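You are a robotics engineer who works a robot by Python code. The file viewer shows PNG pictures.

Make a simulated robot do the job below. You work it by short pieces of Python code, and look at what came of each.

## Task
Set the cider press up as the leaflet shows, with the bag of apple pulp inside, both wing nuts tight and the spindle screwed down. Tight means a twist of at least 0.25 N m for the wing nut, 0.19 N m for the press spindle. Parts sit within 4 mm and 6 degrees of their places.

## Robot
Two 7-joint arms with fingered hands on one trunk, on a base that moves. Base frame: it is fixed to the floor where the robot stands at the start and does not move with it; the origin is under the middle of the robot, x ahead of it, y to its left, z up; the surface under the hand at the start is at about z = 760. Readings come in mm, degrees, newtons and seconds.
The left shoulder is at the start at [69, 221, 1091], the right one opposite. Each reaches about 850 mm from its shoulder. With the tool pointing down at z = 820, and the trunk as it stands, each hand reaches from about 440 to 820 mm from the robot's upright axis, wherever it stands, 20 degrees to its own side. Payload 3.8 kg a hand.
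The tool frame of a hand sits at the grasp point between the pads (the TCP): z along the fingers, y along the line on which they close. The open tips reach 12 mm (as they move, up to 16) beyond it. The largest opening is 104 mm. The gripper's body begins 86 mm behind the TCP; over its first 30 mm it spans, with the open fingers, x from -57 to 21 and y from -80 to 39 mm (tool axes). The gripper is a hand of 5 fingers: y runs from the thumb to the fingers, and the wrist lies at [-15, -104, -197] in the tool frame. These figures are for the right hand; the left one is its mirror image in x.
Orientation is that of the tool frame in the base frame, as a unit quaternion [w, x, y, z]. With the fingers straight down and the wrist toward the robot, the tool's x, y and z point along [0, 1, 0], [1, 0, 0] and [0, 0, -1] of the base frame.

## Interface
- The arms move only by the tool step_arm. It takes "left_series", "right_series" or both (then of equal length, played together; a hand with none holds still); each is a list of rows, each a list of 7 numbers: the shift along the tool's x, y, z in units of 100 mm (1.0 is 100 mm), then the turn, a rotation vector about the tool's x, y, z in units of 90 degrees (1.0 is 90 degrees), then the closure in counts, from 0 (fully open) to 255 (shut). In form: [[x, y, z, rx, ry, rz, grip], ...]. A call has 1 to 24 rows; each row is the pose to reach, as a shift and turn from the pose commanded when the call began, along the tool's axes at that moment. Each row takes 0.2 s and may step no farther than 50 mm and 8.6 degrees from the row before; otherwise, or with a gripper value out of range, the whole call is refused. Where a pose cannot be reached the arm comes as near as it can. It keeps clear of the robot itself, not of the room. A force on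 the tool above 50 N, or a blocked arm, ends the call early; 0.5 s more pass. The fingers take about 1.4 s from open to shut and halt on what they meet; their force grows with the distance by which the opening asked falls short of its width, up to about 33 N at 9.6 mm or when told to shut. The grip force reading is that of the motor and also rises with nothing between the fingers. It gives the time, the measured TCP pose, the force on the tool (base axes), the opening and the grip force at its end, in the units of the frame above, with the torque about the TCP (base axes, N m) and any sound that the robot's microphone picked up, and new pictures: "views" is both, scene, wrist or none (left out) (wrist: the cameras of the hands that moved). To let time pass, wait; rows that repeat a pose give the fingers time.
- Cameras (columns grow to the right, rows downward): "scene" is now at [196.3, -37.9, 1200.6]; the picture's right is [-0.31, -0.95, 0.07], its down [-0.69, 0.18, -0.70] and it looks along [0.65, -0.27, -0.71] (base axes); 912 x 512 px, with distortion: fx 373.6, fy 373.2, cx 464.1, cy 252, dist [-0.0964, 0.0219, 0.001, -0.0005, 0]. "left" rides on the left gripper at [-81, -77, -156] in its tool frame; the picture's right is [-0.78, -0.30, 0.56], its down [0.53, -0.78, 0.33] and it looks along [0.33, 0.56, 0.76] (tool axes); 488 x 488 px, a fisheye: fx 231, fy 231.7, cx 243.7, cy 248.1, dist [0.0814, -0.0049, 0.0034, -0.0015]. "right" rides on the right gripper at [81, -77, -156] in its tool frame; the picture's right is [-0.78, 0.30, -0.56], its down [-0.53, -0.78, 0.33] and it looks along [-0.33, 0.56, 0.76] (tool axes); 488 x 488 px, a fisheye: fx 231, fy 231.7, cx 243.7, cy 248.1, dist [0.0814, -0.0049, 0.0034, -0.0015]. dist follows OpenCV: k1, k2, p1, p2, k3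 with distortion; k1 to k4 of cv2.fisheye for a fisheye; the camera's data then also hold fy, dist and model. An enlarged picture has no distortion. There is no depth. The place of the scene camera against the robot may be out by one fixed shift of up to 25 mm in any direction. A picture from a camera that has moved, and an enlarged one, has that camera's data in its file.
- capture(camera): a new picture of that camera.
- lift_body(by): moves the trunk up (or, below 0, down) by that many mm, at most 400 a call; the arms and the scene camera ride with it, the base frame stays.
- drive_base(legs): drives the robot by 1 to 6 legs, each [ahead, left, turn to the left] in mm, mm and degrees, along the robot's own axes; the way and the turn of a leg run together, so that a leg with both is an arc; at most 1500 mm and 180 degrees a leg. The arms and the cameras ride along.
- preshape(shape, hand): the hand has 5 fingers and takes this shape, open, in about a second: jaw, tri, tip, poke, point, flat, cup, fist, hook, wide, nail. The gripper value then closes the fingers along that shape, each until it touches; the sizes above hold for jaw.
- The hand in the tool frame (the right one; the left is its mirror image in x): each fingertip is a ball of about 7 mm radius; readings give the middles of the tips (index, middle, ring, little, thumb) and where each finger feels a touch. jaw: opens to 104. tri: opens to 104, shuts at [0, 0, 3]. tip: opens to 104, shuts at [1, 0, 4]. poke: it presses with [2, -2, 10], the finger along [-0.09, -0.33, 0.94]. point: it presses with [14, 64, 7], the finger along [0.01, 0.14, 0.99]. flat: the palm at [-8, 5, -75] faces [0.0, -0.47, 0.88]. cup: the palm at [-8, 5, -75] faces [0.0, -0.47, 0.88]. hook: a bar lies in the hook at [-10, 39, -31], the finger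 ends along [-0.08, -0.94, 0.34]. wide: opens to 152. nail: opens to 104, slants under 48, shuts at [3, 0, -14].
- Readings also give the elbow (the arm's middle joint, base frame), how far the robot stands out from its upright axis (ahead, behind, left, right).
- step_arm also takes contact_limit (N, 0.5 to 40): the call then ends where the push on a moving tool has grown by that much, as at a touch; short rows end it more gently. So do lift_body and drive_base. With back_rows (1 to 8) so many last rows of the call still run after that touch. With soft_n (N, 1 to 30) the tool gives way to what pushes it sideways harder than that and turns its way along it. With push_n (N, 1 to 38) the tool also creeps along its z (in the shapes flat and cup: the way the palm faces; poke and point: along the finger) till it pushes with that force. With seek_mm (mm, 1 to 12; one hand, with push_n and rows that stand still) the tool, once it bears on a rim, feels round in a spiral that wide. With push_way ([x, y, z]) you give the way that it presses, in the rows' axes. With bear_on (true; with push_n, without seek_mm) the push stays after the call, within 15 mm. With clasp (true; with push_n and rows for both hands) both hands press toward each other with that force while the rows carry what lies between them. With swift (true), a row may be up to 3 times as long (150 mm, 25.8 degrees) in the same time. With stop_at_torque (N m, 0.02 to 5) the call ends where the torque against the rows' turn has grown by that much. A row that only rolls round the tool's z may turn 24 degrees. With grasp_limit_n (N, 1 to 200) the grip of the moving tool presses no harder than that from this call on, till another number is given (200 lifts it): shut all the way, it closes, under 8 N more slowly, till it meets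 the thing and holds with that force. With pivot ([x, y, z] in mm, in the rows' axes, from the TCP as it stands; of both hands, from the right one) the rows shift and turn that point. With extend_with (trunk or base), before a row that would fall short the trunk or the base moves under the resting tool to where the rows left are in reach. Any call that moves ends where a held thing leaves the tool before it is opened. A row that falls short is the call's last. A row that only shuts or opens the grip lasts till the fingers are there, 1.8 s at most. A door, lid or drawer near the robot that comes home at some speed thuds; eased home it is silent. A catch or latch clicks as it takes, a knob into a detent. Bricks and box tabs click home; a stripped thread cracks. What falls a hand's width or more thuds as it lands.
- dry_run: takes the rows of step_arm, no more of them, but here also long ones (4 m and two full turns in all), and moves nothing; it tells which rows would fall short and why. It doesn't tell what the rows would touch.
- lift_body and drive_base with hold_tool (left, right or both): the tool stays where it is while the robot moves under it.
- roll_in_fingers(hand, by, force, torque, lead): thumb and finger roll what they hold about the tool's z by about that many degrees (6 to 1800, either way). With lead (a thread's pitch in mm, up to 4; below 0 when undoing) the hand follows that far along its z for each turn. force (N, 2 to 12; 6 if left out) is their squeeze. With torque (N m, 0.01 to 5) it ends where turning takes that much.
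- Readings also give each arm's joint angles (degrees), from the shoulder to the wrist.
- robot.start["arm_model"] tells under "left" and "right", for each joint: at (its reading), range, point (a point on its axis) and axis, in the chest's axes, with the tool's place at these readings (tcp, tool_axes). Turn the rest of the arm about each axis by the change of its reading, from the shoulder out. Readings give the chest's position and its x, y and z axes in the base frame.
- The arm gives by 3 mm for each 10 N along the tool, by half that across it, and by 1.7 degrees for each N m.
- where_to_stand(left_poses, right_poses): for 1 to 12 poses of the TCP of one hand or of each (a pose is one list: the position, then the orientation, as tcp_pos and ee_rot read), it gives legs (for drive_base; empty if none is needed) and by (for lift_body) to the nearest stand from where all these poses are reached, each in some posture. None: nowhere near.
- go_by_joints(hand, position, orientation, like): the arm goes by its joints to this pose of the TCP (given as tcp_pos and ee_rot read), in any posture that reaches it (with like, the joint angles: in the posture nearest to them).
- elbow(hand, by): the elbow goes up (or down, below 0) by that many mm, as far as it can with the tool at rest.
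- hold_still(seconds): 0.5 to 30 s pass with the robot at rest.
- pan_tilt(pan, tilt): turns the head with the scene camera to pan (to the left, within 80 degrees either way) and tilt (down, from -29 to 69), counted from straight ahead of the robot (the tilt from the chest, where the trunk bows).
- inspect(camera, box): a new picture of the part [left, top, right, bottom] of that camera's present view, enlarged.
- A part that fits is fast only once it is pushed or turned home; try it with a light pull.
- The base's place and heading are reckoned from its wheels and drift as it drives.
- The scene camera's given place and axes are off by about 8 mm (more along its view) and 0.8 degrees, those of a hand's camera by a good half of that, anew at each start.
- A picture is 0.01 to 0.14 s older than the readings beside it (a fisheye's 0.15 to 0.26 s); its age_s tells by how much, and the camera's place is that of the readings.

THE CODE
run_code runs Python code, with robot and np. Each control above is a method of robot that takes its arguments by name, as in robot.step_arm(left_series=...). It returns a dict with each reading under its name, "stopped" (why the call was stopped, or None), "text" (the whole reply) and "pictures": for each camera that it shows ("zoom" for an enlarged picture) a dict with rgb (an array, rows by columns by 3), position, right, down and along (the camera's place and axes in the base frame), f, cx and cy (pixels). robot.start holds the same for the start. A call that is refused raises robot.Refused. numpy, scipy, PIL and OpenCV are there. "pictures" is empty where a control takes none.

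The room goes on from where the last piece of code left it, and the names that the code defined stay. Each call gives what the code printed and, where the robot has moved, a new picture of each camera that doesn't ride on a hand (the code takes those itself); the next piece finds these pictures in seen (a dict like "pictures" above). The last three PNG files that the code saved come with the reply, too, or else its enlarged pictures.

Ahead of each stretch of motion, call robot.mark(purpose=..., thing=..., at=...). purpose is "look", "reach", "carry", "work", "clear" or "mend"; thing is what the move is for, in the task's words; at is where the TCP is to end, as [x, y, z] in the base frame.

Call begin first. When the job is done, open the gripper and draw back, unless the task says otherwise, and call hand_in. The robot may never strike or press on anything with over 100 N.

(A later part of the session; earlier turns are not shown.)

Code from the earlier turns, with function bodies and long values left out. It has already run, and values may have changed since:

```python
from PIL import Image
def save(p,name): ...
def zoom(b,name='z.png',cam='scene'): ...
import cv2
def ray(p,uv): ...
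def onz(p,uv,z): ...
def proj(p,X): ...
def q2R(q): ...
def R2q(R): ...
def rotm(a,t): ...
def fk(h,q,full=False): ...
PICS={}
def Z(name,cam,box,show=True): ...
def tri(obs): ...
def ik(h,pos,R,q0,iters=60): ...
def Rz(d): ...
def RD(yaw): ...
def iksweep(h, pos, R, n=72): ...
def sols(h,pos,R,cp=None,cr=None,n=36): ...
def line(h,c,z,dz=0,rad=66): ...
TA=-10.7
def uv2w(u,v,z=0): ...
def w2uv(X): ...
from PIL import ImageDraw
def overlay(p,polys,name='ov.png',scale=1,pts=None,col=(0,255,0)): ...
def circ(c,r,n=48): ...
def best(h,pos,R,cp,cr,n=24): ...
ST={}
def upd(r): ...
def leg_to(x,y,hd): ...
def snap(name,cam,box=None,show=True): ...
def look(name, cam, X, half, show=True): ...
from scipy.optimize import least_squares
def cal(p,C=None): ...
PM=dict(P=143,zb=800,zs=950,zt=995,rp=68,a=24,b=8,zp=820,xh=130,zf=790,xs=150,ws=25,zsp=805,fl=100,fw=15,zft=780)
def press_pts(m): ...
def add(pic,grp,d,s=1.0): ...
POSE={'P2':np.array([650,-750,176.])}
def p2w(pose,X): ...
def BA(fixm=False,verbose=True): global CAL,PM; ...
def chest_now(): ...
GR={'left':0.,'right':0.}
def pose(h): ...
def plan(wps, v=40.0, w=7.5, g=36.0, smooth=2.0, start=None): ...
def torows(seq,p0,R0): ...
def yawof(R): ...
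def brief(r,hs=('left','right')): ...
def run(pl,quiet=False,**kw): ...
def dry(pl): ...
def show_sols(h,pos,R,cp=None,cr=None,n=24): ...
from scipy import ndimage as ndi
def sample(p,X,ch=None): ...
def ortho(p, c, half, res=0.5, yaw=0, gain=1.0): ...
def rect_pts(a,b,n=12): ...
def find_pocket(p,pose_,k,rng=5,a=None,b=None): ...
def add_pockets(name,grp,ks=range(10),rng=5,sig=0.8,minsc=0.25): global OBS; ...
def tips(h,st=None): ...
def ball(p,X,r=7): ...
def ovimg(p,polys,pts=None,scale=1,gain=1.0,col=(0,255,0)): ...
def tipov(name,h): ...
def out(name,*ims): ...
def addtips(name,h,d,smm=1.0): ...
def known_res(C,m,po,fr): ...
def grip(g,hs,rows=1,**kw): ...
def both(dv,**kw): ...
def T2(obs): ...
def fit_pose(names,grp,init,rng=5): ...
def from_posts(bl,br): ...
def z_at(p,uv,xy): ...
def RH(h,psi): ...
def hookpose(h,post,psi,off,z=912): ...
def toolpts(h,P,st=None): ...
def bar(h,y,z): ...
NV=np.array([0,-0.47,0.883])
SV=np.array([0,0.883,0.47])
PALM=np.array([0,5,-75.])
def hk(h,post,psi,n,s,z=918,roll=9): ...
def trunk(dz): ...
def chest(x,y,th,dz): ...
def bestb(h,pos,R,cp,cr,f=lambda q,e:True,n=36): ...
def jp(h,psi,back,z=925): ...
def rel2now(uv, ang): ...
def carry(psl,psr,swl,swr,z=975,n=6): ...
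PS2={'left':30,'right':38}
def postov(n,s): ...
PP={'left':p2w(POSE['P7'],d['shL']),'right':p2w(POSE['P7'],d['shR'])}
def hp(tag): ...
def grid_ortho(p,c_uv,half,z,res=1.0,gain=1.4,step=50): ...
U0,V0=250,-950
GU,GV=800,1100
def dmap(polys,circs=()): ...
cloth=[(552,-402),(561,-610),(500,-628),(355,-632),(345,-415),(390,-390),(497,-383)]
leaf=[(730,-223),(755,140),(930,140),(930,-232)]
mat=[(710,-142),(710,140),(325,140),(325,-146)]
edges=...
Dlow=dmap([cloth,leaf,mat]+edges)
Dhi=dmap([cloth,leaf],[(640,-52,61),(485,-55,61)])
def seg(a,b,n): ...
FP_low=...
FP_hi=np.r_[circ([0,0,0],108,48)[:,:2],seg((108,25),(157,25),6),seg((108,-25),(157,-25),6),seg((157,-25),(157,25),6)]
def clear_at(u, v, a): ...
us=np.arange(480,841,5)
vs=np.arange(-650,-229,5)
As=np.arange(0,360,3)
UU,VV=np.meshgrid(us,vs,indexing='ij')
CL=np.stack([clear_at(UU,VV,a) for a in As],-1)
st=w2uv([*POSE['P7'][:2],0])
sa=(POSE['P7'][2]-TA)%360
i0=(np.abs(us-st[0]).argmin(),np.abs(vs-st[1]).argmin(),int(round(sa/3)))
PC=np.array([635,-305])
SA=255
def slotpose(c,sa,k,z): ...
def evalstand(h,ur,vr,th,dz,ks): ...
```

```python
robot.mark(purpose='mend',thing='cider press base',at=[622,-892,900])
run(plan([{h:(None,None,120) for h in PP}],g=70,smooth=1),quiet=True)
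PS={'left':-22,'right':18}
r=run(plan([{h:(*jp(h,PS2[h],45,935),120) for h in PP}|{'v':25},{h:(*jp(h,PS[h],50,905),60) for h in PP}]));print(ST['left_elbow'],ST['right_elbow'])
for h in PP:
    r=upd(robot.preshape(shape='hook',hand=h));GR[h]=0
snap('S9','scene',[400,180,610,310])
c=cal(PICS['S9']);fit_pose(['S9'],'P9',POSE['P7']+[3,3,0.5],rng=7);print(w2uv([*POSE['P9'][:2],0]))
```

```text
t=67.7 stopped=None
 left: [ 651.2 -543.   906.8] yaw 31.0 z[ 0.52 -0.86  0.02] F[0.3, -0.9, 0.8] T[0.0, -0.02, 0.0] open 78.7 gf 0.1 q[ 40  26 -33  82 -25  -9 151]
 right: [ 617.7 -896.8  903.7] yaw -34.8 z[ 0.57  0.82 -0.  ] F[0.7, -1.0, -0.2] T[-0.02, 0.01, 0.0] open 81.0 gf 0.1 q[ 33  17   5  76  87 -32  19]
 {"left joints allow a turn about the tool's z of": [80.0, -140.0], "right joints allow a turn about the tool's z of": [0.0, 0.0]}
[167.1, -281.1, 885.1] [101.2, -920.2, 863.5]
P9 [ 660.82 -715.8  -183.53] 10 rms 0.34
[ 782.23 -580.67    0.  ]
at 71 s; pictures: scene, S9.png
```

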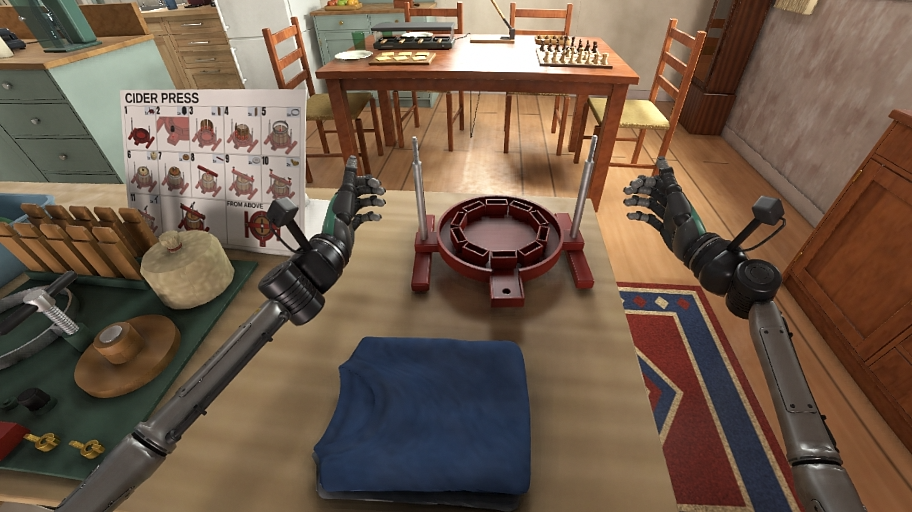

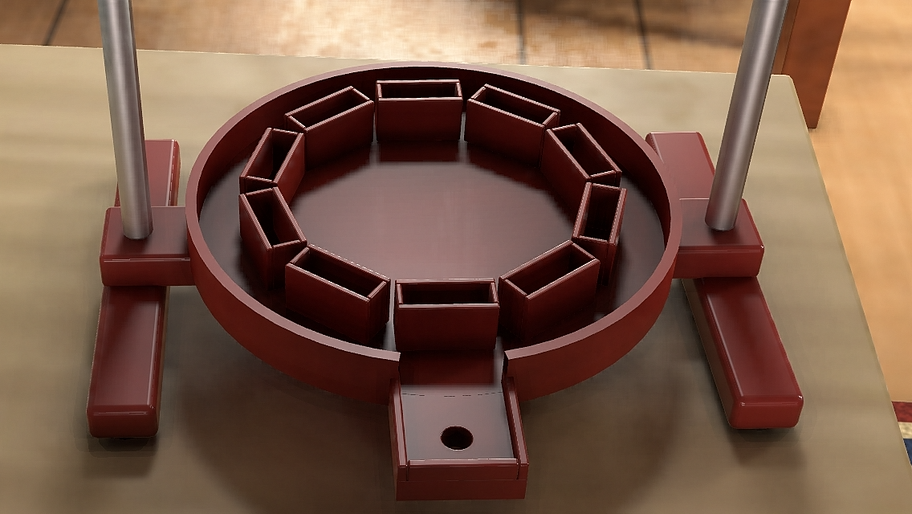

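```python
from scipy.optimize import minimize
def clear_s(x):
    R=Rz(x[2])[:2,:2];o=[]
    for F,D in((FP_low,Dlow),(FP_hi,Dhi)):
        P=F@R.T+x[:2]-[U0,V0];o.append(ndi.map_coordinates(D,P.T,order=1,mode='nearest'))
    return np.concatenate(o)
def slide_path(x0,x1,n=14,want=24):
    init=np.linspace(x0,x1,n+1)[1:-1]
    init[:,0]+=35*np.sin(np.linspace(0,np.pi,n+1)[1:-1])
    def full(z): return np.r_[[x0],z.reshape(-1,3),[x1]]
    def res(z):
        X=full(z);Xd=np.r_[X,(X[1:]+X[:-1])/2];W=np.array([1,1,2.4])
        return np.r_[np.concatenate([np.maximum(0,want-clear_s(x))**1.5*0.4 for x in Xd]),(np.diff(X,axis=0)*W).ravel()*0.15,(np.diff(X,2,axis=0)*W).ravel()*0.5]
    return full(least_squares(res,init.ravel(),diff_step=1e-3,max_nfev=40).x)
x0=np.r_[w2uv([*POSE['P9'][:2],0])[:2],(POSE['P9'][2]-TA)%360]
cand=[(clear_s(np.array([u,v,a])).min(),u,v,a) for u in(632,638,645) for v in range(-325,-290,3) for a in range(246,262,2)]
for u in(632,638,645): print(max(c for c in cand if c[1]==u))
_,u,v,a=max(c for c in cand if c[1]==638)
SP=slide_path(x0,np.array([u,v,a],float))
for x_ in SP: print(x_,round(float(clear_s(x_).min()),1))
```

```text
(np.float32(12.213272), 632, -304, 256)
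(np.float32(15.510882), 638, -304, 254)
(np.float32(15.4839735), 645, -310, 252)
[ 782.23 -580.67  187.17] 61.0
[ 778.67 -564.63  190.01] 57.9
[ 775.02 -548.54  192.87] 55.3
[ 771.19 -532.34  195.79] 53.0
[ 767.08 -515.96  198.79] 51.2
[ 762.54 -499.32  201.9 ] 49.5
[ 757.41 -482.3   205.18] 46.8
[ 751.46 -464.78  208.69] 44.7
[ 744.39 -446.56  212.51] 39.8
[ 735.79 -427.38  216.75] 26.1
[ 725.14 -406.93  221.57] 26.7
[ 711.52 -384.88  227.25] 26.0
[ 693.62 -360.95  234.23] 24.7
[ 669.71 -334.64  243.09] 19.1
[ 638. -304.  254.] 15.5
at 71 s; pictures: none, as the robot has not moved
```

```python
d=press_pts(PM);PP={'left':p2w(POSE['P9'],d['shL']),'right':p2w(POSE['P9'],d['shR'])}
ZH=893
robot.mark(purpose='reach',thing='cider press base',at=[float(a) for a in hk('right',PP['right'],PS['right'],14,24,ZH,6)[0]])
r=run(plan([{h:(*hk(h,PP[h],PS[h],62,15,ZH,6),0) for h in PP},{h:(*hk(h,PP[h],PS[h],28,18,ZH,6),0) for h in PP}|{'v':20},{h:(*hk(h,PP[h],PS[h],15,23,ZH,6),30) for h in PP}|{'v':8}],v=30),quiet=True)
r=grip(255,['left','right'],2);print(ST['left_fingertips'],ST['right_fingertips'],ST['left_elbow'],ST['right_elbow'])
snap('S10','scene',[380,150,640,310]);
for h in PP:
    p,R=pose(h);print(h,R.T@(np.r_[PP[h][:2],ZH-10]-p))
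```

```text
t=74.1 stopped=None
 left: [ 680.5 -632.   897. ] yaw 31.2 z[ 0.52 -0.85  0.09] F[1.7, 4.6, -0.5] T[0.01, -0.14, -0.11] open 12.3 gf 10.2 q[ 43   2 -23  65 -34  -2 144]
 right: [ 666.3 -800.   901.1] yaw -35.0 z[0.58 0.81 0.09] F[3.6, -4.0, -0.3] T[-0.07, -0.23, 0.25] open 12.7 gf 10.8 q[ 41  11  -8  66  97 -19  13]
 {'left_mean force': [0.07, 3.5, -0.12], 'left_touch': [[-8.6, 11.4, -44.1], None, [30.0, 26.3, -53.3], None, [-38.4, 19.4, -51.3]], 'right_mean force': [0.41, -2.62, 0.39], 'right_touch': [[8.5, 12.0, -42.8], None, [-29.5, 26.1, -51.1], None, [38.9, 20.0, -49.4]], "left joints allow a turn about the tool's z of": [40.0, -120.0], "right joints allow a turn about the tool's z of": [0.0, 0.0]}
[[-7.4, 5.0, -41.7], [10.3, 3.1, -45.5], [27.3, 1.6, -49.7], [44.9, 8.8, -38.2], [-49.4, 49.0, -42.2]] [[7.0, 4.8, -42.0], [-10.2, 3.8, -46.0], [-26.3, 1.2, -49.6], [-45.1, 8.9, -38.8], [48.5, 49.3, -42.4]] [183.3, -392.1, 878.7] [139.7, -886.0, 871.6]
left [  8.49  17.38 -50.57]
right [-12.68  18.58 -50.79]
at 74 s; pictures: scene, S10.png
```

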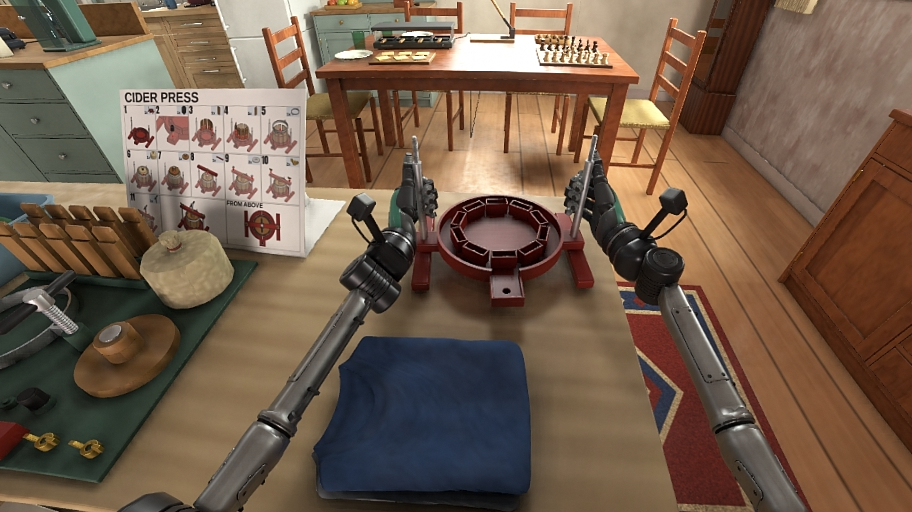

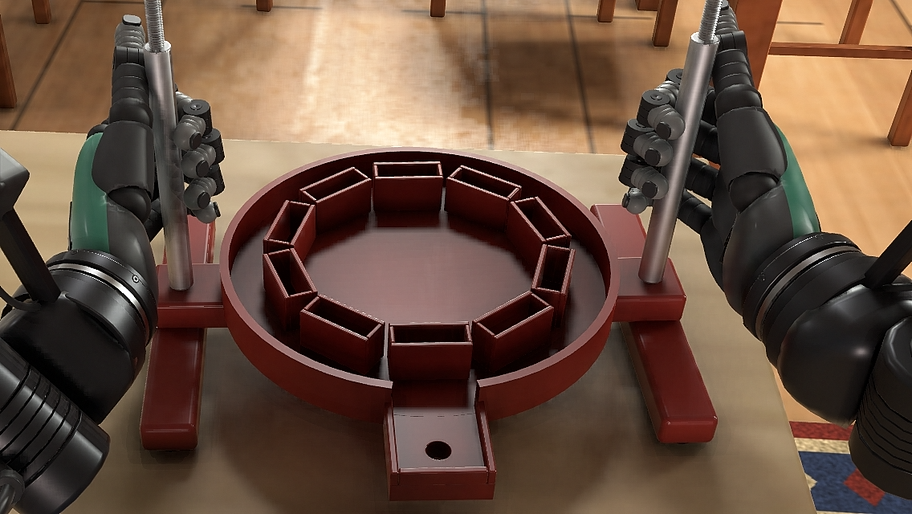

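```python
def slide_wp(x,psl,psr):
    c=uv2w(x[0],x[1]);a=x[2]+TA
    return {h:(*hk(h,c+Rz(a)@[0,sg*135,0],ps,15,23,ZH,6),None) for h,sg,ps in(('left',-1,psl),('right',1,psr))}
robot.mark(purpose='carry',thing='cider press base',at=[float(a) for a in slide_wp(SP[-1],-50,20)['right'][0]])
pl=plan([slide_wp(SP[i],-22-i*0.5,18+i*0.5) for i in range(1,4)],v=8)
r=run(pl,contact_limit=36);print(ST['left_fingertips'],ST['right_fingertips'],ST['left_elbow'],ST['right_elbow'])
snap('S11','scene',[360,150,620,310]);
```

```text
t=77.0 stopped=None
 left: [ 657.4 -593.   900.5] yaw 28.9 z[ 0.48 -0.87  0.09] F[6.8, -8.2, -0.1] T[0.02, -0.12, -0.13] open 3.3 gf 33.6 q[ 40  15 -29  75 -26  -4 147]
 right: [ 685.  -759.1  899.3] yaw -33.5 z[0.55 0.83 0.1 ] F[5.3, -14.7, 0.1] T[0.02, -0.3, 0.47] open 3.1 gf 33.2 q[ 45   4  -7  60  99 -19   6]
 {'left_touch': [[-8.2, 6.8, -45.3], [10.2, 17.0, -50.7], [30.4, 18.9, -54.7], [44.4, 6.7, -51.8], None], 'right_touch': [[9.4, 17.3, -53.0], [-10.0, 18.2, -55.7], [-29.0, 19.4, -57.7], [-49.7, 18.9, -64.0], [35.1, 13.1, -58.3]], "left joints allow a turn about the tool's z of": [60.0, -130.0], "right joints allow a turn about the tool's z of": [0.0, 0.0]}
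[[-7.8, -1.9, -58.1], [10.1, 0.0, -63.6], [26.9, 0.0, -62.6], [44.1, 1.0, -51.9], [-39.0, 52.8, -43.2]] [[8.2, -0.5, -62.3], [-10.7, -1.4, -63.7], [-27.0, -0.8, -62.6], [-44.7, 2.1, -54.1], [49.9, 49.0, -43.1]] [169.1, -332.2, 870.5] [158.8, -857.3, 885.3]
at 77 s; pictures: scene, S11.png
```

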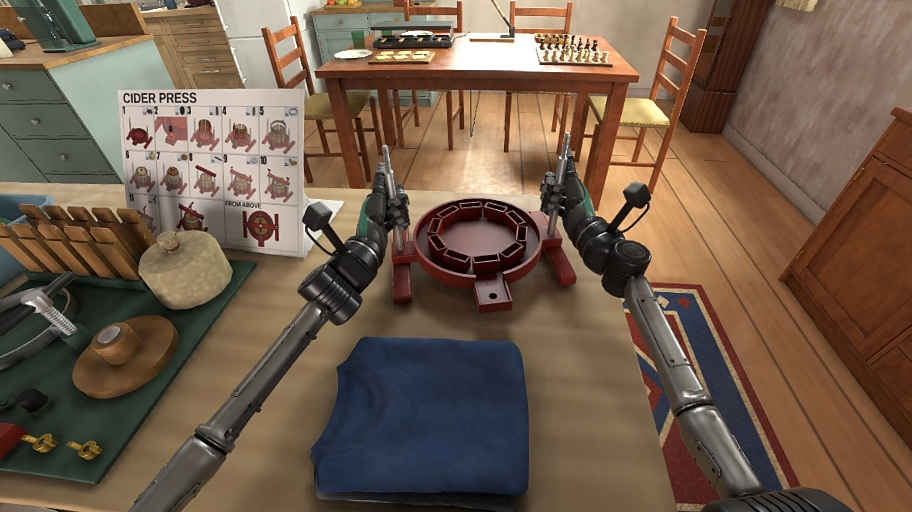

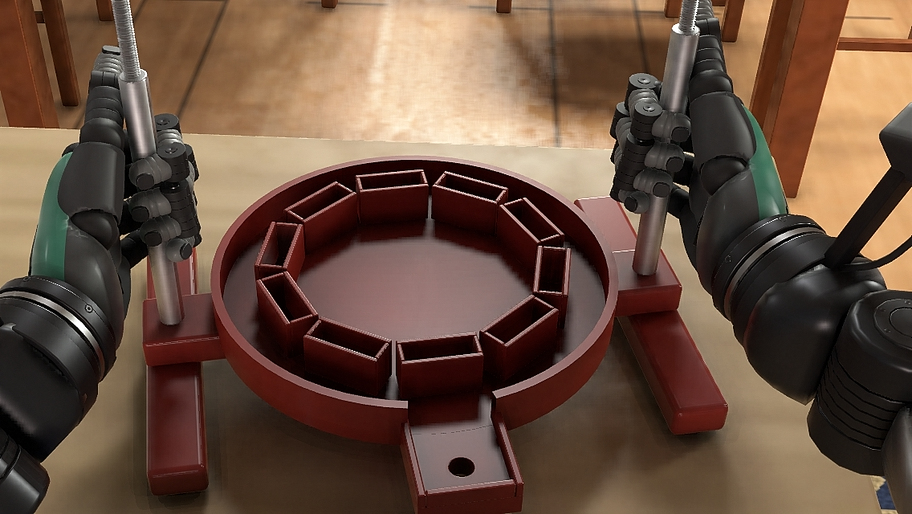

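```python
def pose_uv(g): return np.r_[w2uv([*POSE[g][:2],0])[:2],(POSE[g][2]-TA)%360]
def uv_pose(x): return np.r_[uv2w(x[0],x[1])[:2],x[2]+TA]
fit_pose(['S11'],'P11',uv_pose(SP[3])+[2,-6,0],rng=8);print(pose_uv('P11'),SP[3])
for h,n in(('left','L'),('right','R')):
    p,R=pose(h);X=p2w(POSE['P11'],d['sh'+n]);o=R.T@(np.r_[X[:2],ZH-10]-p);print(h,o,(o-PALM)@NV,(o-PALM)@SV)
pl=plan([slide_wp(SP[i],-22-i*1.0,18+i*0.3) for i in range(4,10)],v=14);dry(pl)
cp,cr=chest_now()
for h in PP: show_sols(h,*pl[h][-1][:2],n=12)
```

```text
P11 [ 652.23 -677.67  184.25] 10 rms 0.34
[ 766.71 -544.79  194.95] [ 771.19 -532.34  195.79]
left [ 12.13  11.72 -52.54] 16.6771738401184 16.49203681461729
right [ -9.84  11.19 -58.35] 11.79453792984565 13.290206623378209
12 rows; every row is in reach
left fingertips at the last pose, as now bent (base frame): [[560.0, -426.0, 900.0], [560.0, -423.0, 882.0], [560.0, -426.0, 865.0], [565.0, -436.0, 849.0], [617.0, -416.0, 930.0]]
right fingertips at the last pose, as now bent (base frame): [[681.0, -670.0, 899.0], [679.0, -669.0, 881.0], [680.0, -665.0, 864.0], [687.0, -658.0, 847.0], [734.0, -684.0, 940.0]]
   [ 21   7   5  92  81 -33  24] elbow [  89. -356.  829.] 30
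   [  21    7    5   92  -99   33 -156] elbow [  89. -356.  829.] 16
   [ 23  29 -15  92 107 -13  21] elbow [  99. -257.  862.] 52
   [  23   29  -15   92  -73   13 -159] elbow [  99. -257.  862.] 13
   [  37   49  -45   92 -114  -11  -98] elbow [ 133. -189.  932.] 50
   [ 37  49 -45  92  66  11  82] elbow [ 133. -189.  932.] 52
   [  72   57  -93   92  -83  -31 -106] elbow [ 183. -169. 1021.] 52
   [ 72  57 -93  92  97  31  74] elbow [ 183. -169. 1021.] 52
   [ 106   47 -139   92  -67  -50  -98] elbow [ 235. -202. 1105.] 8
   [ 106   47 -139   92  113   50   82] elbow [ 235. -202. 1105.] 8
   [ 27 -15  26  92  65 -53  16] elbow [ 107. -457.  842.] 8
   [  27  -15   26   92 -115   53 -164] elbow [ 107. -457.  842.] 8
   [ 55 -14   1  41 103 -16 -19] elbow [ 198. -773.  923.] 9
   [ 55 -14   1  41 -77  16 161] elbow [ 198. -773.  923.] 9
   [  94    1 -142   41  -42  -40  -91] elbow [ 265. -834. 1052.] 5
   [  94    1 -142   41  138   40   89] elbow [ 265. -834. 1052.] 5
   [  86    8 -113   41  -62  -32 -101] elbow [ 255. -859. 1019.] 31
   [  86    8 -113   41  118   32   79] elbow [ 255. -859. 1019.] 31
   [  75    9  -84   41  -85  -22 -108] elbow [ 239. -864.  981.] 32
   [ 75   9 -84  41  95  22  72] elbow [ 239. -864.  981.] 32
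   [  64    5  -54   41 -120  -13 -101] elbow [ 221. -847.  946.] 28
   [ 64   5 -54  41  60  13  79] elbow [ 221. -847.  946.] 28
   [ 57  -3 -26  41 161  -9 -49] elbow [ 206. -814.  925.] 3
   [ 57  -3 -26  41 -19   9 131] elbow [ 206. -814.  925.] 20
at 77 s; pictures: scene
```

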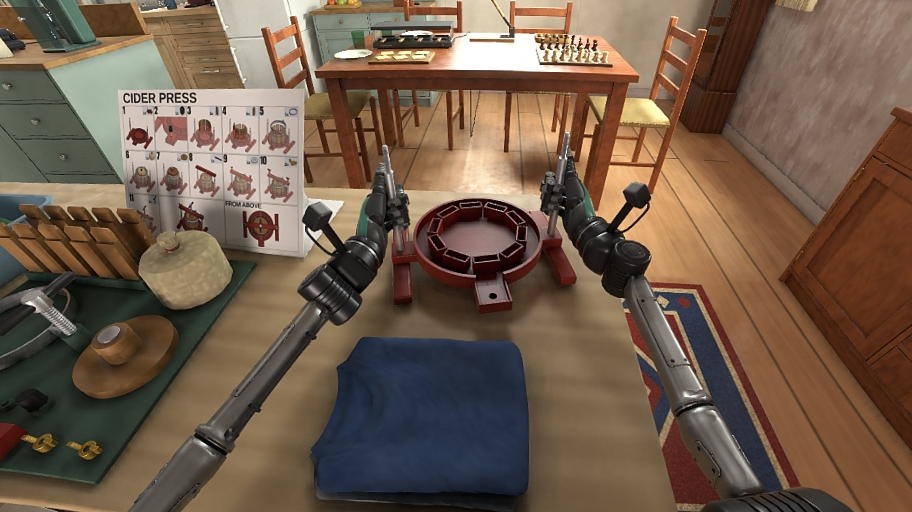

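```python
x=pose_uv('P11')
for dv in(100,120,140): print(dv,clear_s(x+[0,dv,0]).min())
xr,yr,hd=ST['robot x, y, heading'];print(w2uv([xr,yr,0]))
g=np.array([xr,yr,0])+uv2w(0,120)
r=upd(robot.drive_base(legs=[leg_to(g[0],g[1],hd)],contact_limit=25));brief(r);print(ST['robot x, y, heading'],ST['left_elbow'],ST['right_elbow'])
snap('S12','scene',[360,150,620,310],False)
fit_pose(['S12'],'P12',POSE['P11']+np.r_[np.array(ST['robot x, y, heading'][:2])-[xr,yr],0],rng=8);print(pose_uv('P12'))
```

```text
100 47.684284
120 27.96382
140 8.295495
[  39.78 -599.95    0.  ]
t=80.5 stopped=None
 left: [ 677.4 -475.1  900.5] yaw 29.5 z[ 0.49 -0.86  0.1 ] F[-1.4, -10.0, -1.5] T[-0.18, -0.42, 0.29] open 0.5 gf 33.0 q[ 39  14 -27  75 -27  -3 146]
 right: [ 705.5 -639.4  899.4] yaw -33.4 z[0.55 0.83 0.12] F[-1.0, -11.3, 0.5] T[0.43, -0.55, 0.21] open 1.5 gf 32.4 q[ 44   4  -6  60 100 -19   4]
 {'left_touch': [[-8.6, -2.0, -56.9], [10.5, -1.3, -59.8], [28.5, 12.7, -56.2], [47.7, 13.7, -62.0], [-31.7, 7.0, -59.9]], 'right_touch': [[7.2, -1.4, -59.4], [-10.6, 1.4, -62.5], [-28.5, 15.1, -61.0], [-49.2, 16.1, -66.7], [31.7, 10.4, -61.7]]}
[-50.2, -476.7, -3.9] [188.6, -222.4, 865.8] [181.6, -735.5, 880.8]
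P12 [ 664.79 -558.51  184.84] 10 rms 0.35
[ 756.93 -425.37  195.54]
at 81 s; pictures: scene, 165_zoom.png
```

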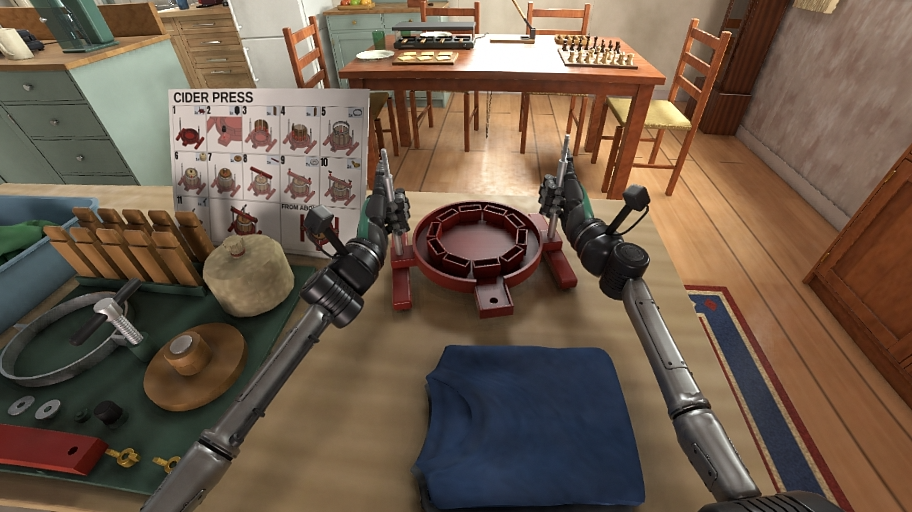

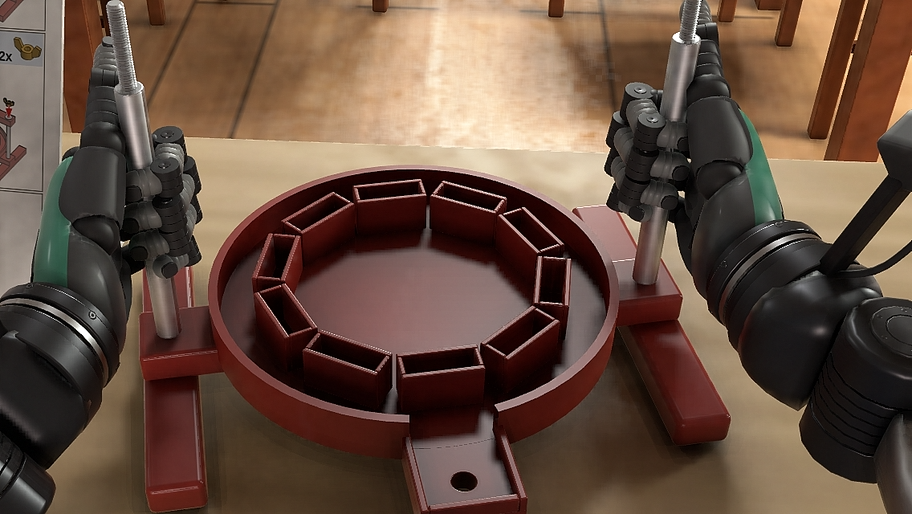

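```python
snap('S12c','scene',[230,230,660,500],False)
c=cal(PICS['S12c'])
def P3(poly,z): return np.array([uv2w(u,v,z) for u,v in poly+poly[:1]])
x0=pose_uv('P12');xe=np.array([636,-304,254.5]);SP=slide_path(x0,xe,n=10)
for x_ in SP: print(x_,round(float(clear_s(x_).min()),1))
out('a',ovimg(c,[P3(cloth,795),P3(leaf,763),P3(mat,765)]))
OFF={}
for h,n in(('left','L'),('right','R')):
    p,R=pose(h);X=p2w(POSE['P12'],d['sh'+n]);OFF[h]=R.T@(np.r_[X[:2],ZH-10]-p);print(h,OFF[h])
```

```text
[ 756.93 -425.37  195.54] 28.3
[ 750.69 -427.75  200.98] 27.2
[ 744.44 -429.01  206.31] 26.6
[ 738.17 -427.95  211.4 ] 25.2
[ 731.85 -423.16  216.11] 22.3
[ 725.48 -412.91  220.26] 26.3
[ 717.86 -398.1   224.35] 23.7
[ 707.26 -379.63  229.09] 24.8
[ 691.72 -357.94  235.19] 24.5
[ 668.83 -333.2   243.51] 18.8
[ 636.  -304.   254.5] 15.9
left [ 11.74   4.99 -57.83]
right [ -8.71   5.96 -62.5 ]
at 81 s; pictures: a.png
```

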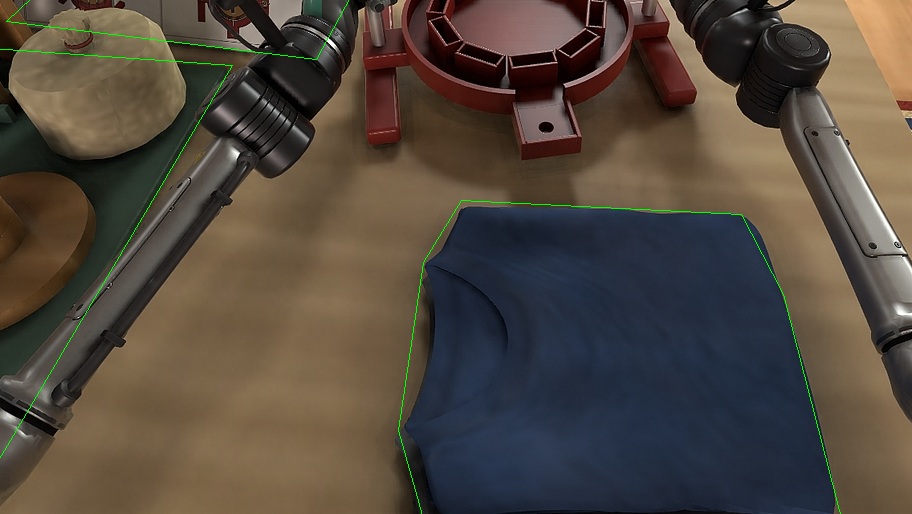

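```python
R0h={h:pose(h)[1] for h in PP};Z0h={h:pose(h)[0][2] for h in PP}
def slide_wp2(x,dl,dr):
    c=uv2w(x[0],x[1]);a=x[2]+TA;w={}
    for h,sg,dy in(('left',-1,dl),('right',1,dr)):
        R=Rz(dy)@R0h[h];p=c+Rz(a)@[0,sg*135,0]-R@OFF[h];p[2]=Z0h[h];w[h]=(p,R,None)
    return w
pl=plan([slide_wp2(SP[i],-1.0*i,1.2*i) for i in range(1,11)],v=14);dry(pl)
pl=plan([slide_wp2(SP[i],-1.0*i,1.2*i) for i in range(1,8)],v=12)
r=run(pl,contact_limit=36);print(ST['left_elbow'],ST['right_elbow'])
snap('S13','scene',[310,150,590,330])
fit_pose(['S13'],'P13',uv_pose(SP[7]),rng=8);print(pose_uv('P13'),SP[7])
```

```text
22 rows; every row is in reach
left fingertips at the last pose, as now bent (base frame): [[435.0, -349.0, 901.0], [436.0, -347.0, 883.0], [434.0, -348.0, 866.0], [436.0, -357.0, 850.0], [495.0, -348.0, 941.0]]
right fingertips at the last pose, as now bent (base frame): [[680.0, -478.0, 899.0], [679.0, -476.0, 881.0], [678.0, -475.0, 863.0], [684.0, -465.0, 848.0], [737.0, -481.0, 940.0]]
t=86.8 stopped=None
 left: [ 560.3 -454.5  901. ] yaw 21.9 z[ 0.37 -0.92  0.1 ] F[9.5, -9.0, 0.7] T[0.16, -0.58, -0.29] open 0.3 gf 33.1 q[ 21  29 -28 102 -20  -4 145]
 right: [ 728.3 -560.7  900.3] yaw -25.0 z[0.42 0.9  0.13] F[1.2, -13.4, 1.8] T[0.24, -0.69, 0.3] open 0.2 gf 33.4 q[ 57  -3  -7  38 116 -27 -17]
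 {'left_touch': [[-8.5, 3.1, -48.6], [10.4, 1.2, -51.8], [28.9, 14.1, -57.3], [48.4, 13.8, -59.6], [-33.9, 8.4, -58.3]], 'right_touch': [[8.1, -1.2, -61.0], [-9.3, -0.4, -63.7], [-27.9, 13.1, -59.2], [-47.9, 14.7, -65.9], [32.2, 7.7, -61.3]], "left joints allow a turn about the tool's z of": [360.0, -190.0], "right joints allow a turn about the tool's z of": [0.0, 0.0]}
[108.2, -138.3, 856.8] [226.5, -702.2, 925.4]
P13 [ 626.46 -510.13  216.84] 10 rms 0.33
[ 710.28 -384.95  227.54] [ 707.26 -379.63  229.09]
at 87 s; pictures: scene, S13.png
```

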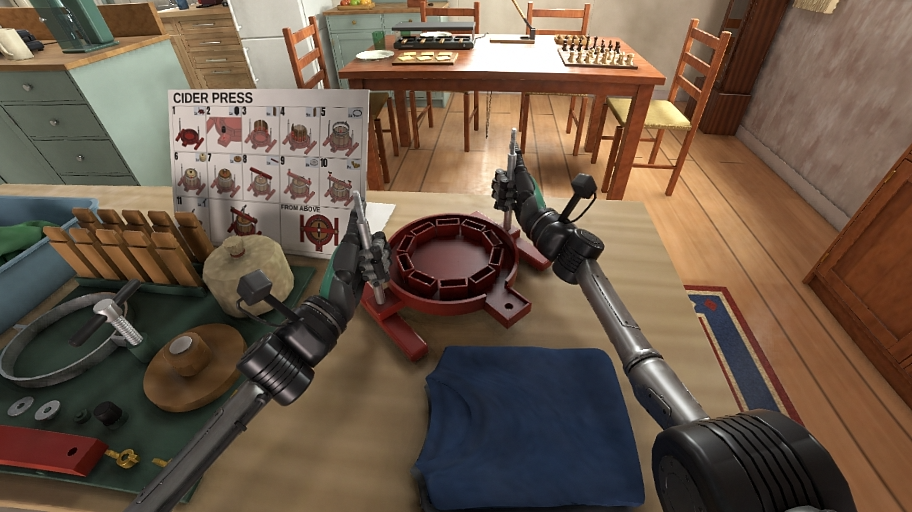

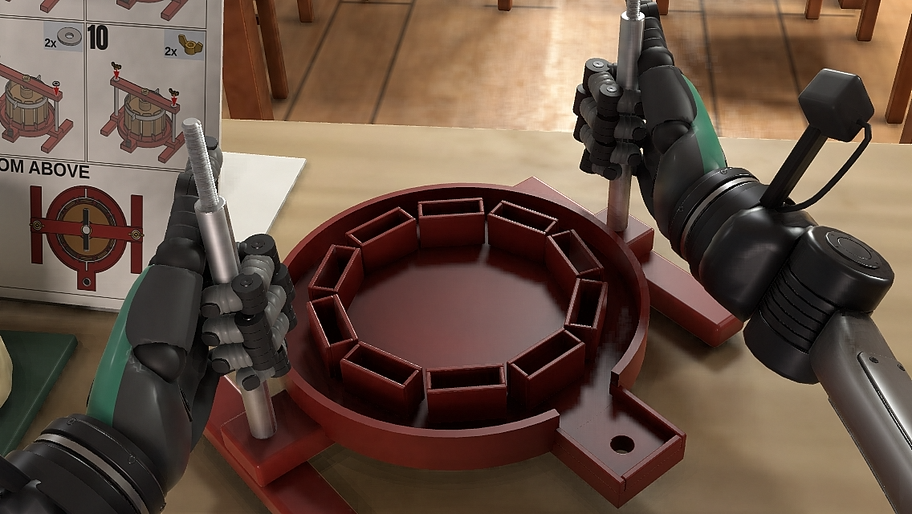

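```python
for h,n in(('left','L'),('right','R')):
    p,R=pose(h);X=p2w(POSE['P13'],d['sh'+n]);OFF[h]=R.T@(np.r_[X[:2],ZH-10]-p);print(h,OFF[h])
pl=plan([slide_wp2(SP[i],-1.0*i,1.2*i) for i in range(8,11)],v=12)
r=run(pl,contact_limit=30);print(ST['left_elbow'],ST['right_elbow'])
snap('S14','scene',[250,160,530,360])
fit_pose(['S14'],'P14',uv_pose(SP[10]),rng=8);print(pose_uv('P14'),SP[10],clear_s(pose_uv('P14')).min())
```

```text
left [ 12.09   6.21 -55.83]
right [ -8.82   6.08 -62.71]
t=93.2 stopped=None
 left: [ 463.1 -410.4  900.8] yaw 18.9 z[ 0.32 -0.94  0.1 ] F[15.2, -4.7, -4.0] T[-0.01, -0.96, -0.68] open 0.3 gf 33.2 q[ -2  39 -16 120 -17   0 144]
 right: [ 709.  -417.3  898.3] yaw -21.2 z[0.36 0.92 0.12] F[-1.2, -12.1, 2.4] T[0.25, -0.68, 0.26] open 0.1 gf 33.5 q[ 60 -11 -26  32 148 -18 -40]
 {'left_touch': [[-8.2, 3.1, -49.0], [10.2, 1.0, -52.4], [28.7, 14.1, -57.4], [47.6, 13.6, -59.3], [-33.6, 8.8, -58.4]], 'right_touch': [[7.7, -0.7, -61.8], [-10.2, 0.2, -63.8], [-28.9, 13.7, -60.1], [-48.5, 15.0, -66.4], [25.9, 2.3, -64.5]], "left joints allow a turn about the tool's z of": [360.0, -50.0], "right joints allow a turn about the tool's z of": [0.0, 0.0]}
[14.5, -87.8, 876.6] [236.1, -653.3, 941.3]
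P14 [ 571.93 -415.77  243.43] 10 rms 0.39
[ 639.18 -302.35  254.13] [ 636.  -304.   254.5] 13.933816
at 93 s; pictures: scene, S14.png
```

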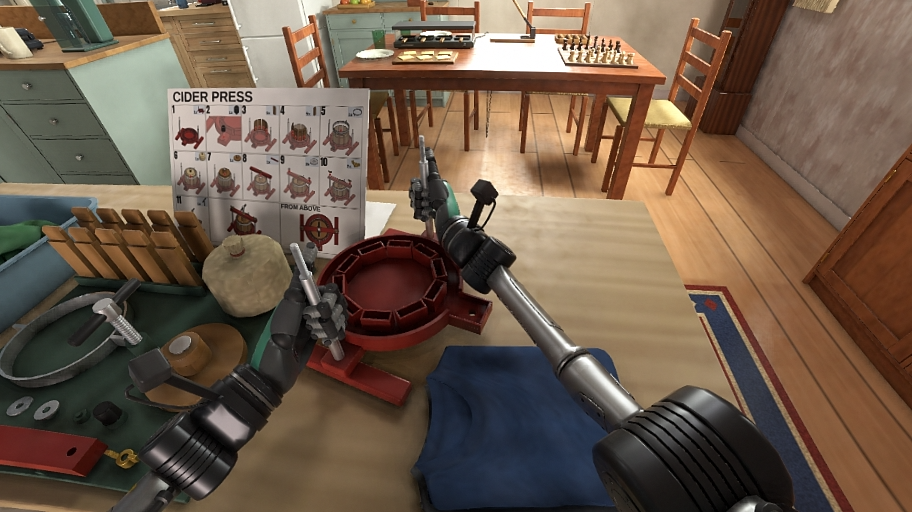

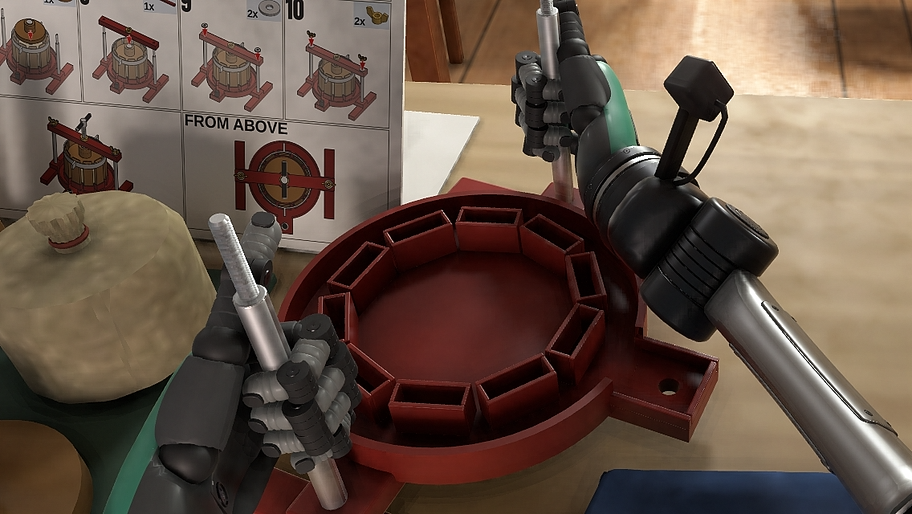

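```python
robot.mark(purpose='clear',thing='cider press base',at=[700,-450,1060])
r=grip(0,['left','right'],2);print(ST['left_fingertips'],ST['right_fingertips'])
snap('S15','scene',[250,160,530,360],False)
fit_pose(['S15'],'P15',POSE['P14'],rng=4);print(pose_uv('P15'))
PP={'left':p2w(POSE['P15'],d['shL']),'right':p2w(POSE['P15'],d['shR'])}
for h in PP:
    p,R=pose(h);o=R.T@(np.r_[PP[h][:2],ZH-10]-p);print(h,o,(o-PALM)@NV,(o-PALM)@SV)
PC=pose_uv('P15')[:2];SA=pose_uv('P15')[2]
for ur,vr,th in[(60,-130,0),(60,-180,-10),(55,-200,-20),(60,-100,-10)]:
    for dz in(40,):
        print(ur,vr,th,dz,'L 4..9',*evalstand('left',ur,vr,th,dz,[4,5,6,7,8,9]))
        print('       R 7..1',*evalstand('right',ur,vr,th,dz,[7,8,9,0,1]))
        cp,cr=chest(ur,vr,th,dz)
        for h in PP: print('       plug',h,[round(best(h,[392,15,795],RD(y),cp,cr,18)) for y in(-60,-30,0,30,60,90)],[round(best(h,[602,-431,830],RD(y),cp,cr,18)) for y in(-60,-30,0,30,60,90)])
```

```text
t=95.4 stopped=None
 left: [ 461.7 -408.1  900.5] yaw 18.4 z[ 0.32 -0.94  0.1 ] F[0.5, 1.7, 0.4] T[-0.09, -0.02, -0.01] open 40.0 gf 0.1 q[ -2  38 -16 120 -18   1 144]
 right: [ 706.9 -419.1  899.3] yaw -20.4 z[0.35 0.93 0.14] F[0.0, -2.8, 0.9] T[0.1, -0.02, 0.08] open 39.6 gf 0.0 q[ 60 -11 -25  31 148 -20 -40]
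 {'left_mean force': [0.73, 0.5, -0.35], 'left_touch': [None, None, None, None, [-35.0, 10.1, -56.2]], 'left hand out of reach, approached as far as the arm can': "row 1 (row 1: the arm can't take that pose from this posture; short by 0.0 mm and 3.0 degrees)", 'right_mean force': [1.87, -3.06, -0.71], 'right_touch': [None, None, None, None, [32.9, 8.0, -59.1]], "left joints allow a turn about the tool's z of": [360.0, -50.0], "right joints allow a turn about the tool's z of": [0.0, -10.0]}
[[-7.2, 33.9, -17.3], [9.9, 36.4, -9.8], [27.2, 31.6, -15.8], [47.0, 20.8, -30.0], [-48.8, 47.2, -42.3]] [[8.0, 33.0, -17.1], [-10.6, 36.4, -9.9], [-28.3, 31.6, -16.1], [-47.2, 21.0, -30.2], [49.9, 47.6, -40.5]]
P15 [ 571.24 -415.24  243.6 ] 9 rms 0.31
[ 638.4  -301.96  254.3 ]
left [ 11.94   6.04 -55.33] 16.8812633466341 10.168584610794769
right [ -7.85   6.48 -59.46] 13.026546620105268 8.614427278172105
60 -130 0 40 L 4..9 [-1 -1 38 35 17 -1] [48 43 39 38 38 57 58 54 52 48]
       R 7..1 [29 21 33 44 16] [-1 -1 -1 -1 13 -1 -1 -1 -1  4]
       plug left [6, -1, -1, 2, 11, 14] [-1, -1, -1, -1, -1, -1]
       plug right [1, 7, 19, 30, 30, 38] [27, 35, 36, 44, 51, 41]
60 -180 -10 40 L 4..9 [-1 41 50 36 31 15] [47 40 34 31 29 61 54 48 44 42]
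       R 7..1 [28 32 42 46 -1] [-1 -1 -1 -1 -1 -1 -1 -1 -1 -1]
       plug left [2, -1, -1, -1, -1, 9] [26, 22, 12, -1, -1, -1]
       plug right [-1, -1, 5, 15, 21, 21] [31, 41, 43, 50, 58, 43]
55 -200 -20 40 L 4..9 [-1 38 40 25 33 21] [42 37 32 26 23 45 51 44 39 36]
       R 7..1 [22 42 51 37 -1] [-1 -1 -1 -1 -1 -1 -1 -1 -1 -1]
       plug left [1, -1, -1, -1, -1, 1] [46, 42, 31, 19, -1, -1]
       plug right [-1, -1, -1, 3, 8, 5] [29, 40, 52, 54, 47, 32]
60 -100 -10 40 L 4..9 [-1 30 49 43 24 -1] [37 33 30 28 29 51 46 43 42 43]
       R 7..1 [32 30 44 39 -1] [-1 -1 -1 -1  4 -1 -1 -1 -1 -1]
       plug left [-1, -1, -1, -1, 8, 15] [2, -1, -1, -1, -1, -1]
       plug right [-1, 5, 18, 30, 32, 36] [29, 42, 47, 57, 52, 37]
at 95 s; pictures: scene, 176_zoom.png
```

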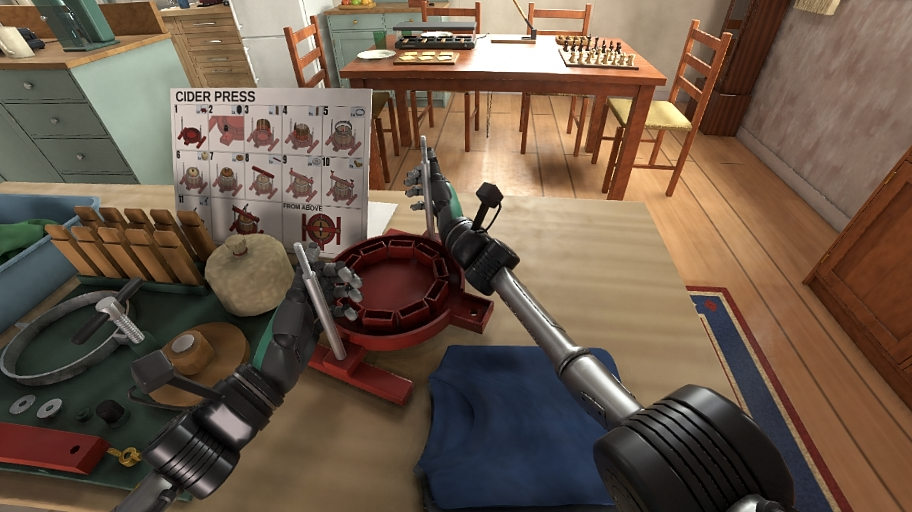

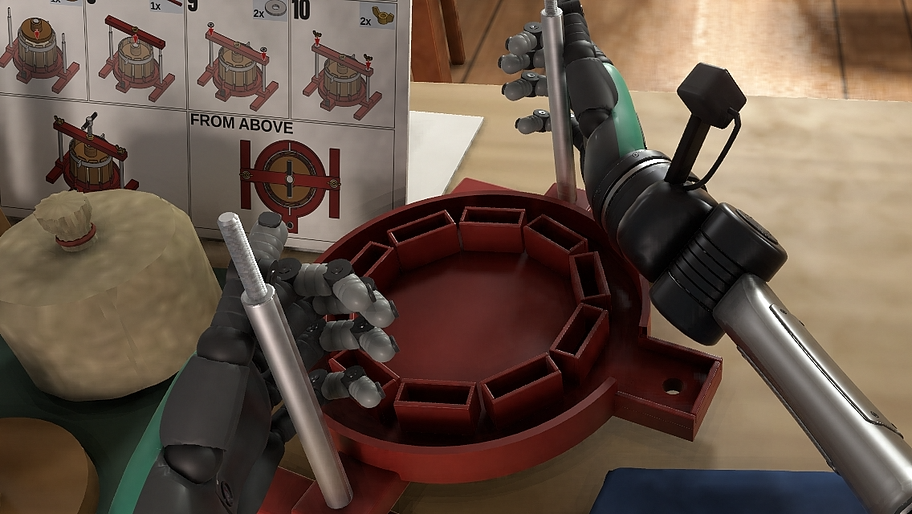

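```python
def stand_w(ur,vr,th): return np.r_[uv2w(ur,vr)[:2],th+TA]
def as_now(stand,u,v,z,yaw):
    # a table-frame pose at a later stand, put in the same relation to the robot as it stands now
    x,y,hd=ST['robot x, y, heading'];dd=Rz(-stand[2])@np.array([u-stand[0],v-stand[1],0])
    return np.array([x,y,z])+Rz(hd)@dd,RD(yaw-stand[2]+hd)
SF=(60,-120,-8)
def offpost(h,n,s,z):
    p,R=pose(h);o=R.T@(np.r_[PP[h][:2],ZH-10]-p);q=p-R@(NV*(n-(o-PALM)@NV)+SV*(s-(o-PALM)@SV));q[2]=z;return q,R,0
tl=as_now(SF,615,266,1030,0);tr=as_now(SF,400,-20,1040,50);print(tl[0],tr[0])
W=[{h:offpost(h,32,12,905) for h in PP}|{'v':15},{h:offpost(h,45,14,1075) for h in PP}]
dry(plan(W))
dry(plan(W+[{'left':(*tl,0),'right':(*tr,0)}]))
show_sols('left',*tl,n=12);show_sols('right',*tr,n=12);
```

```text
[ 474.84  -50.79 1030.  ] [ 281.36 -351.77 1040.  ]
8 rows; every row is in reach
left fingertips at the last pose, as now bent (base frame): [[483.0, -350.0, 1081.0], [489.0, -358.0, 1064.0], [483.0, -355.0, 1046.0], [469.0, -347.0, 1025.0], [489.0, -318.0, 1120.0]]
right fingertips at the last pose, as now bent (base frame): [[738.0, -464.0, 1078.0], [744.0, -457.0, 1060.0], [735.0, -458.0, 1042.0], [721.0, -465.0, 1023.0], [744.0, -497.0, 1116.0]]
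24 rows; every row is in reach
left fingertips at the last pose, as now bent (base frame): [[503.0, -54.0, 1047.0], [505.0, -36.0, 1040.0], [499.0, -18.0, 1046.0], [487.0, 0.0, 1060.0], [521.0, -94.0, 1072.0]]
right fingertips at the last pose, as now bent (base frame): [[303.0, -298.0, 1068.0], [320.0, -305.0, 1061.0], [331.0, -321.0, 1067.0], [341.0, -340.0, 1081.0], [280.0, -260.0, 1092.0]]
   [  39   59   13  105   56 -101   12] elbow [137. -19. 996.] 14
   [  39   59   13  105 -124  101 -168] elbow [137. -19. 996.] 4
   [ 21  84  14 105  76 -80  21] elbow [  78.   22. 1089.] 35
   [  21   84   14  105 -104   80 -159] elbow [  78.   22. 1089.] 13
   [ 28 109 -10 105  96 -58  22] elbow [  46.   11. 1201.] 38
   [  28  109  -10  105  -84   58 -158] elbow [  46.   11. 1201.] 14
   [ 17 133 -17 105 123 -37  12] elbow [  49.  -47. 1302.] 14
   [  17  133  -17  105  -57   37 -168] elbow [  49.  -47. 1302.] 4
   [152 -13 121 105 -98 -56 -79] elbow [ 217. -318. 1325.] 10
   [152 -13 121 105  82  56 101] elbow [ 217. -318. 1325.] 10
   [127 -21  97 105 -79 -78 -79] elbow [ 276. -359. 1232.] 2
   [127 -21  97 105 101  78 101] elbow [ 276. -359. 1232.] 2
   [101 -18  71 105 -59 -99 -71] elbow [ 308. -349. 1120.] 5
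   [101 -18  71 105 121  99 109] elbow [ 308. -349. 1120.] 5
   [ 156   12 -108  117  112  -37   45] elbow [ 169. -751. 1341.] 14
   [ 156   12 -108  117  -68   37 -135] elbow [ 169. -751. 1341.] 14
   [128  16 -88 117  90 -61  51] elbow [ 249. -774. 1244.] 27
   [ 128   16  -88  117  -90   61 -129] elbow [ 249. -774. 1244.] 27
   [102  10 -68 117  73 -85  48] elbow [ 287. -749. 1124.] 27
   [ 102   10  -68  117 -107   85 -132] elbow [ 287. -749. 1124.] 27
   [  78   -4  -53  117   54 -106   37] elbow [ 274. -684. 1015.] 9
   [  78   -4  -53  117 -126  106 -143] elbow [ 274. -684. 1015.] 9
at 95 s; pictures: scene
```

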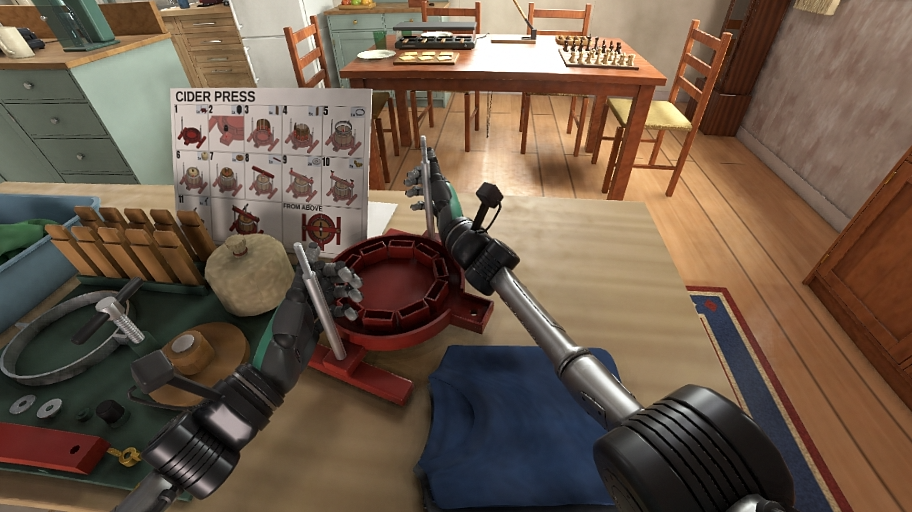

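```python
tl=as_now(SF,640,230,1030,0);tr=as_now(SF,400,-30,1045,50)
r=run(plan(W+[{'left':(*tl,0),'right':(*tr,0)}]));print(ST['left_elbow'],ST['right_elbow'],ST['stands out'])
```

```text
t=100.8 stopped=None
 left: [ 496.8  -84.  1030.8] yaw 3.9 z[ 0.01 -0.   -1.  ] F[0.1, 1.0, -0.4] T[-0.02, -0.01, 0.0] open 40.0 gf 0.1 q[-42  94  71 104  81 -73  27]
 right: [ 289.2 -337.2 1059.4] yaw 52.9 z[-0.04 -0.03 -1.  ] F[-0.3, 0.4, -0.7] T[0.02, 0.0, 0.02] open 39.6 gf 0.1 q[ 152   10 -104  110  116  -44   41]
 {"left joints allow a turn about the tool's z of": [120.0, -140.0], "right joints allow a turn about the tool's z of": [60.0, -140.0]}
[94.5, 21.1, 1129.1] [186.4, -741.4, 1331.1] [598.0, 338.0, 571.0, 305.0]
at 101 s; pictures: scene
```

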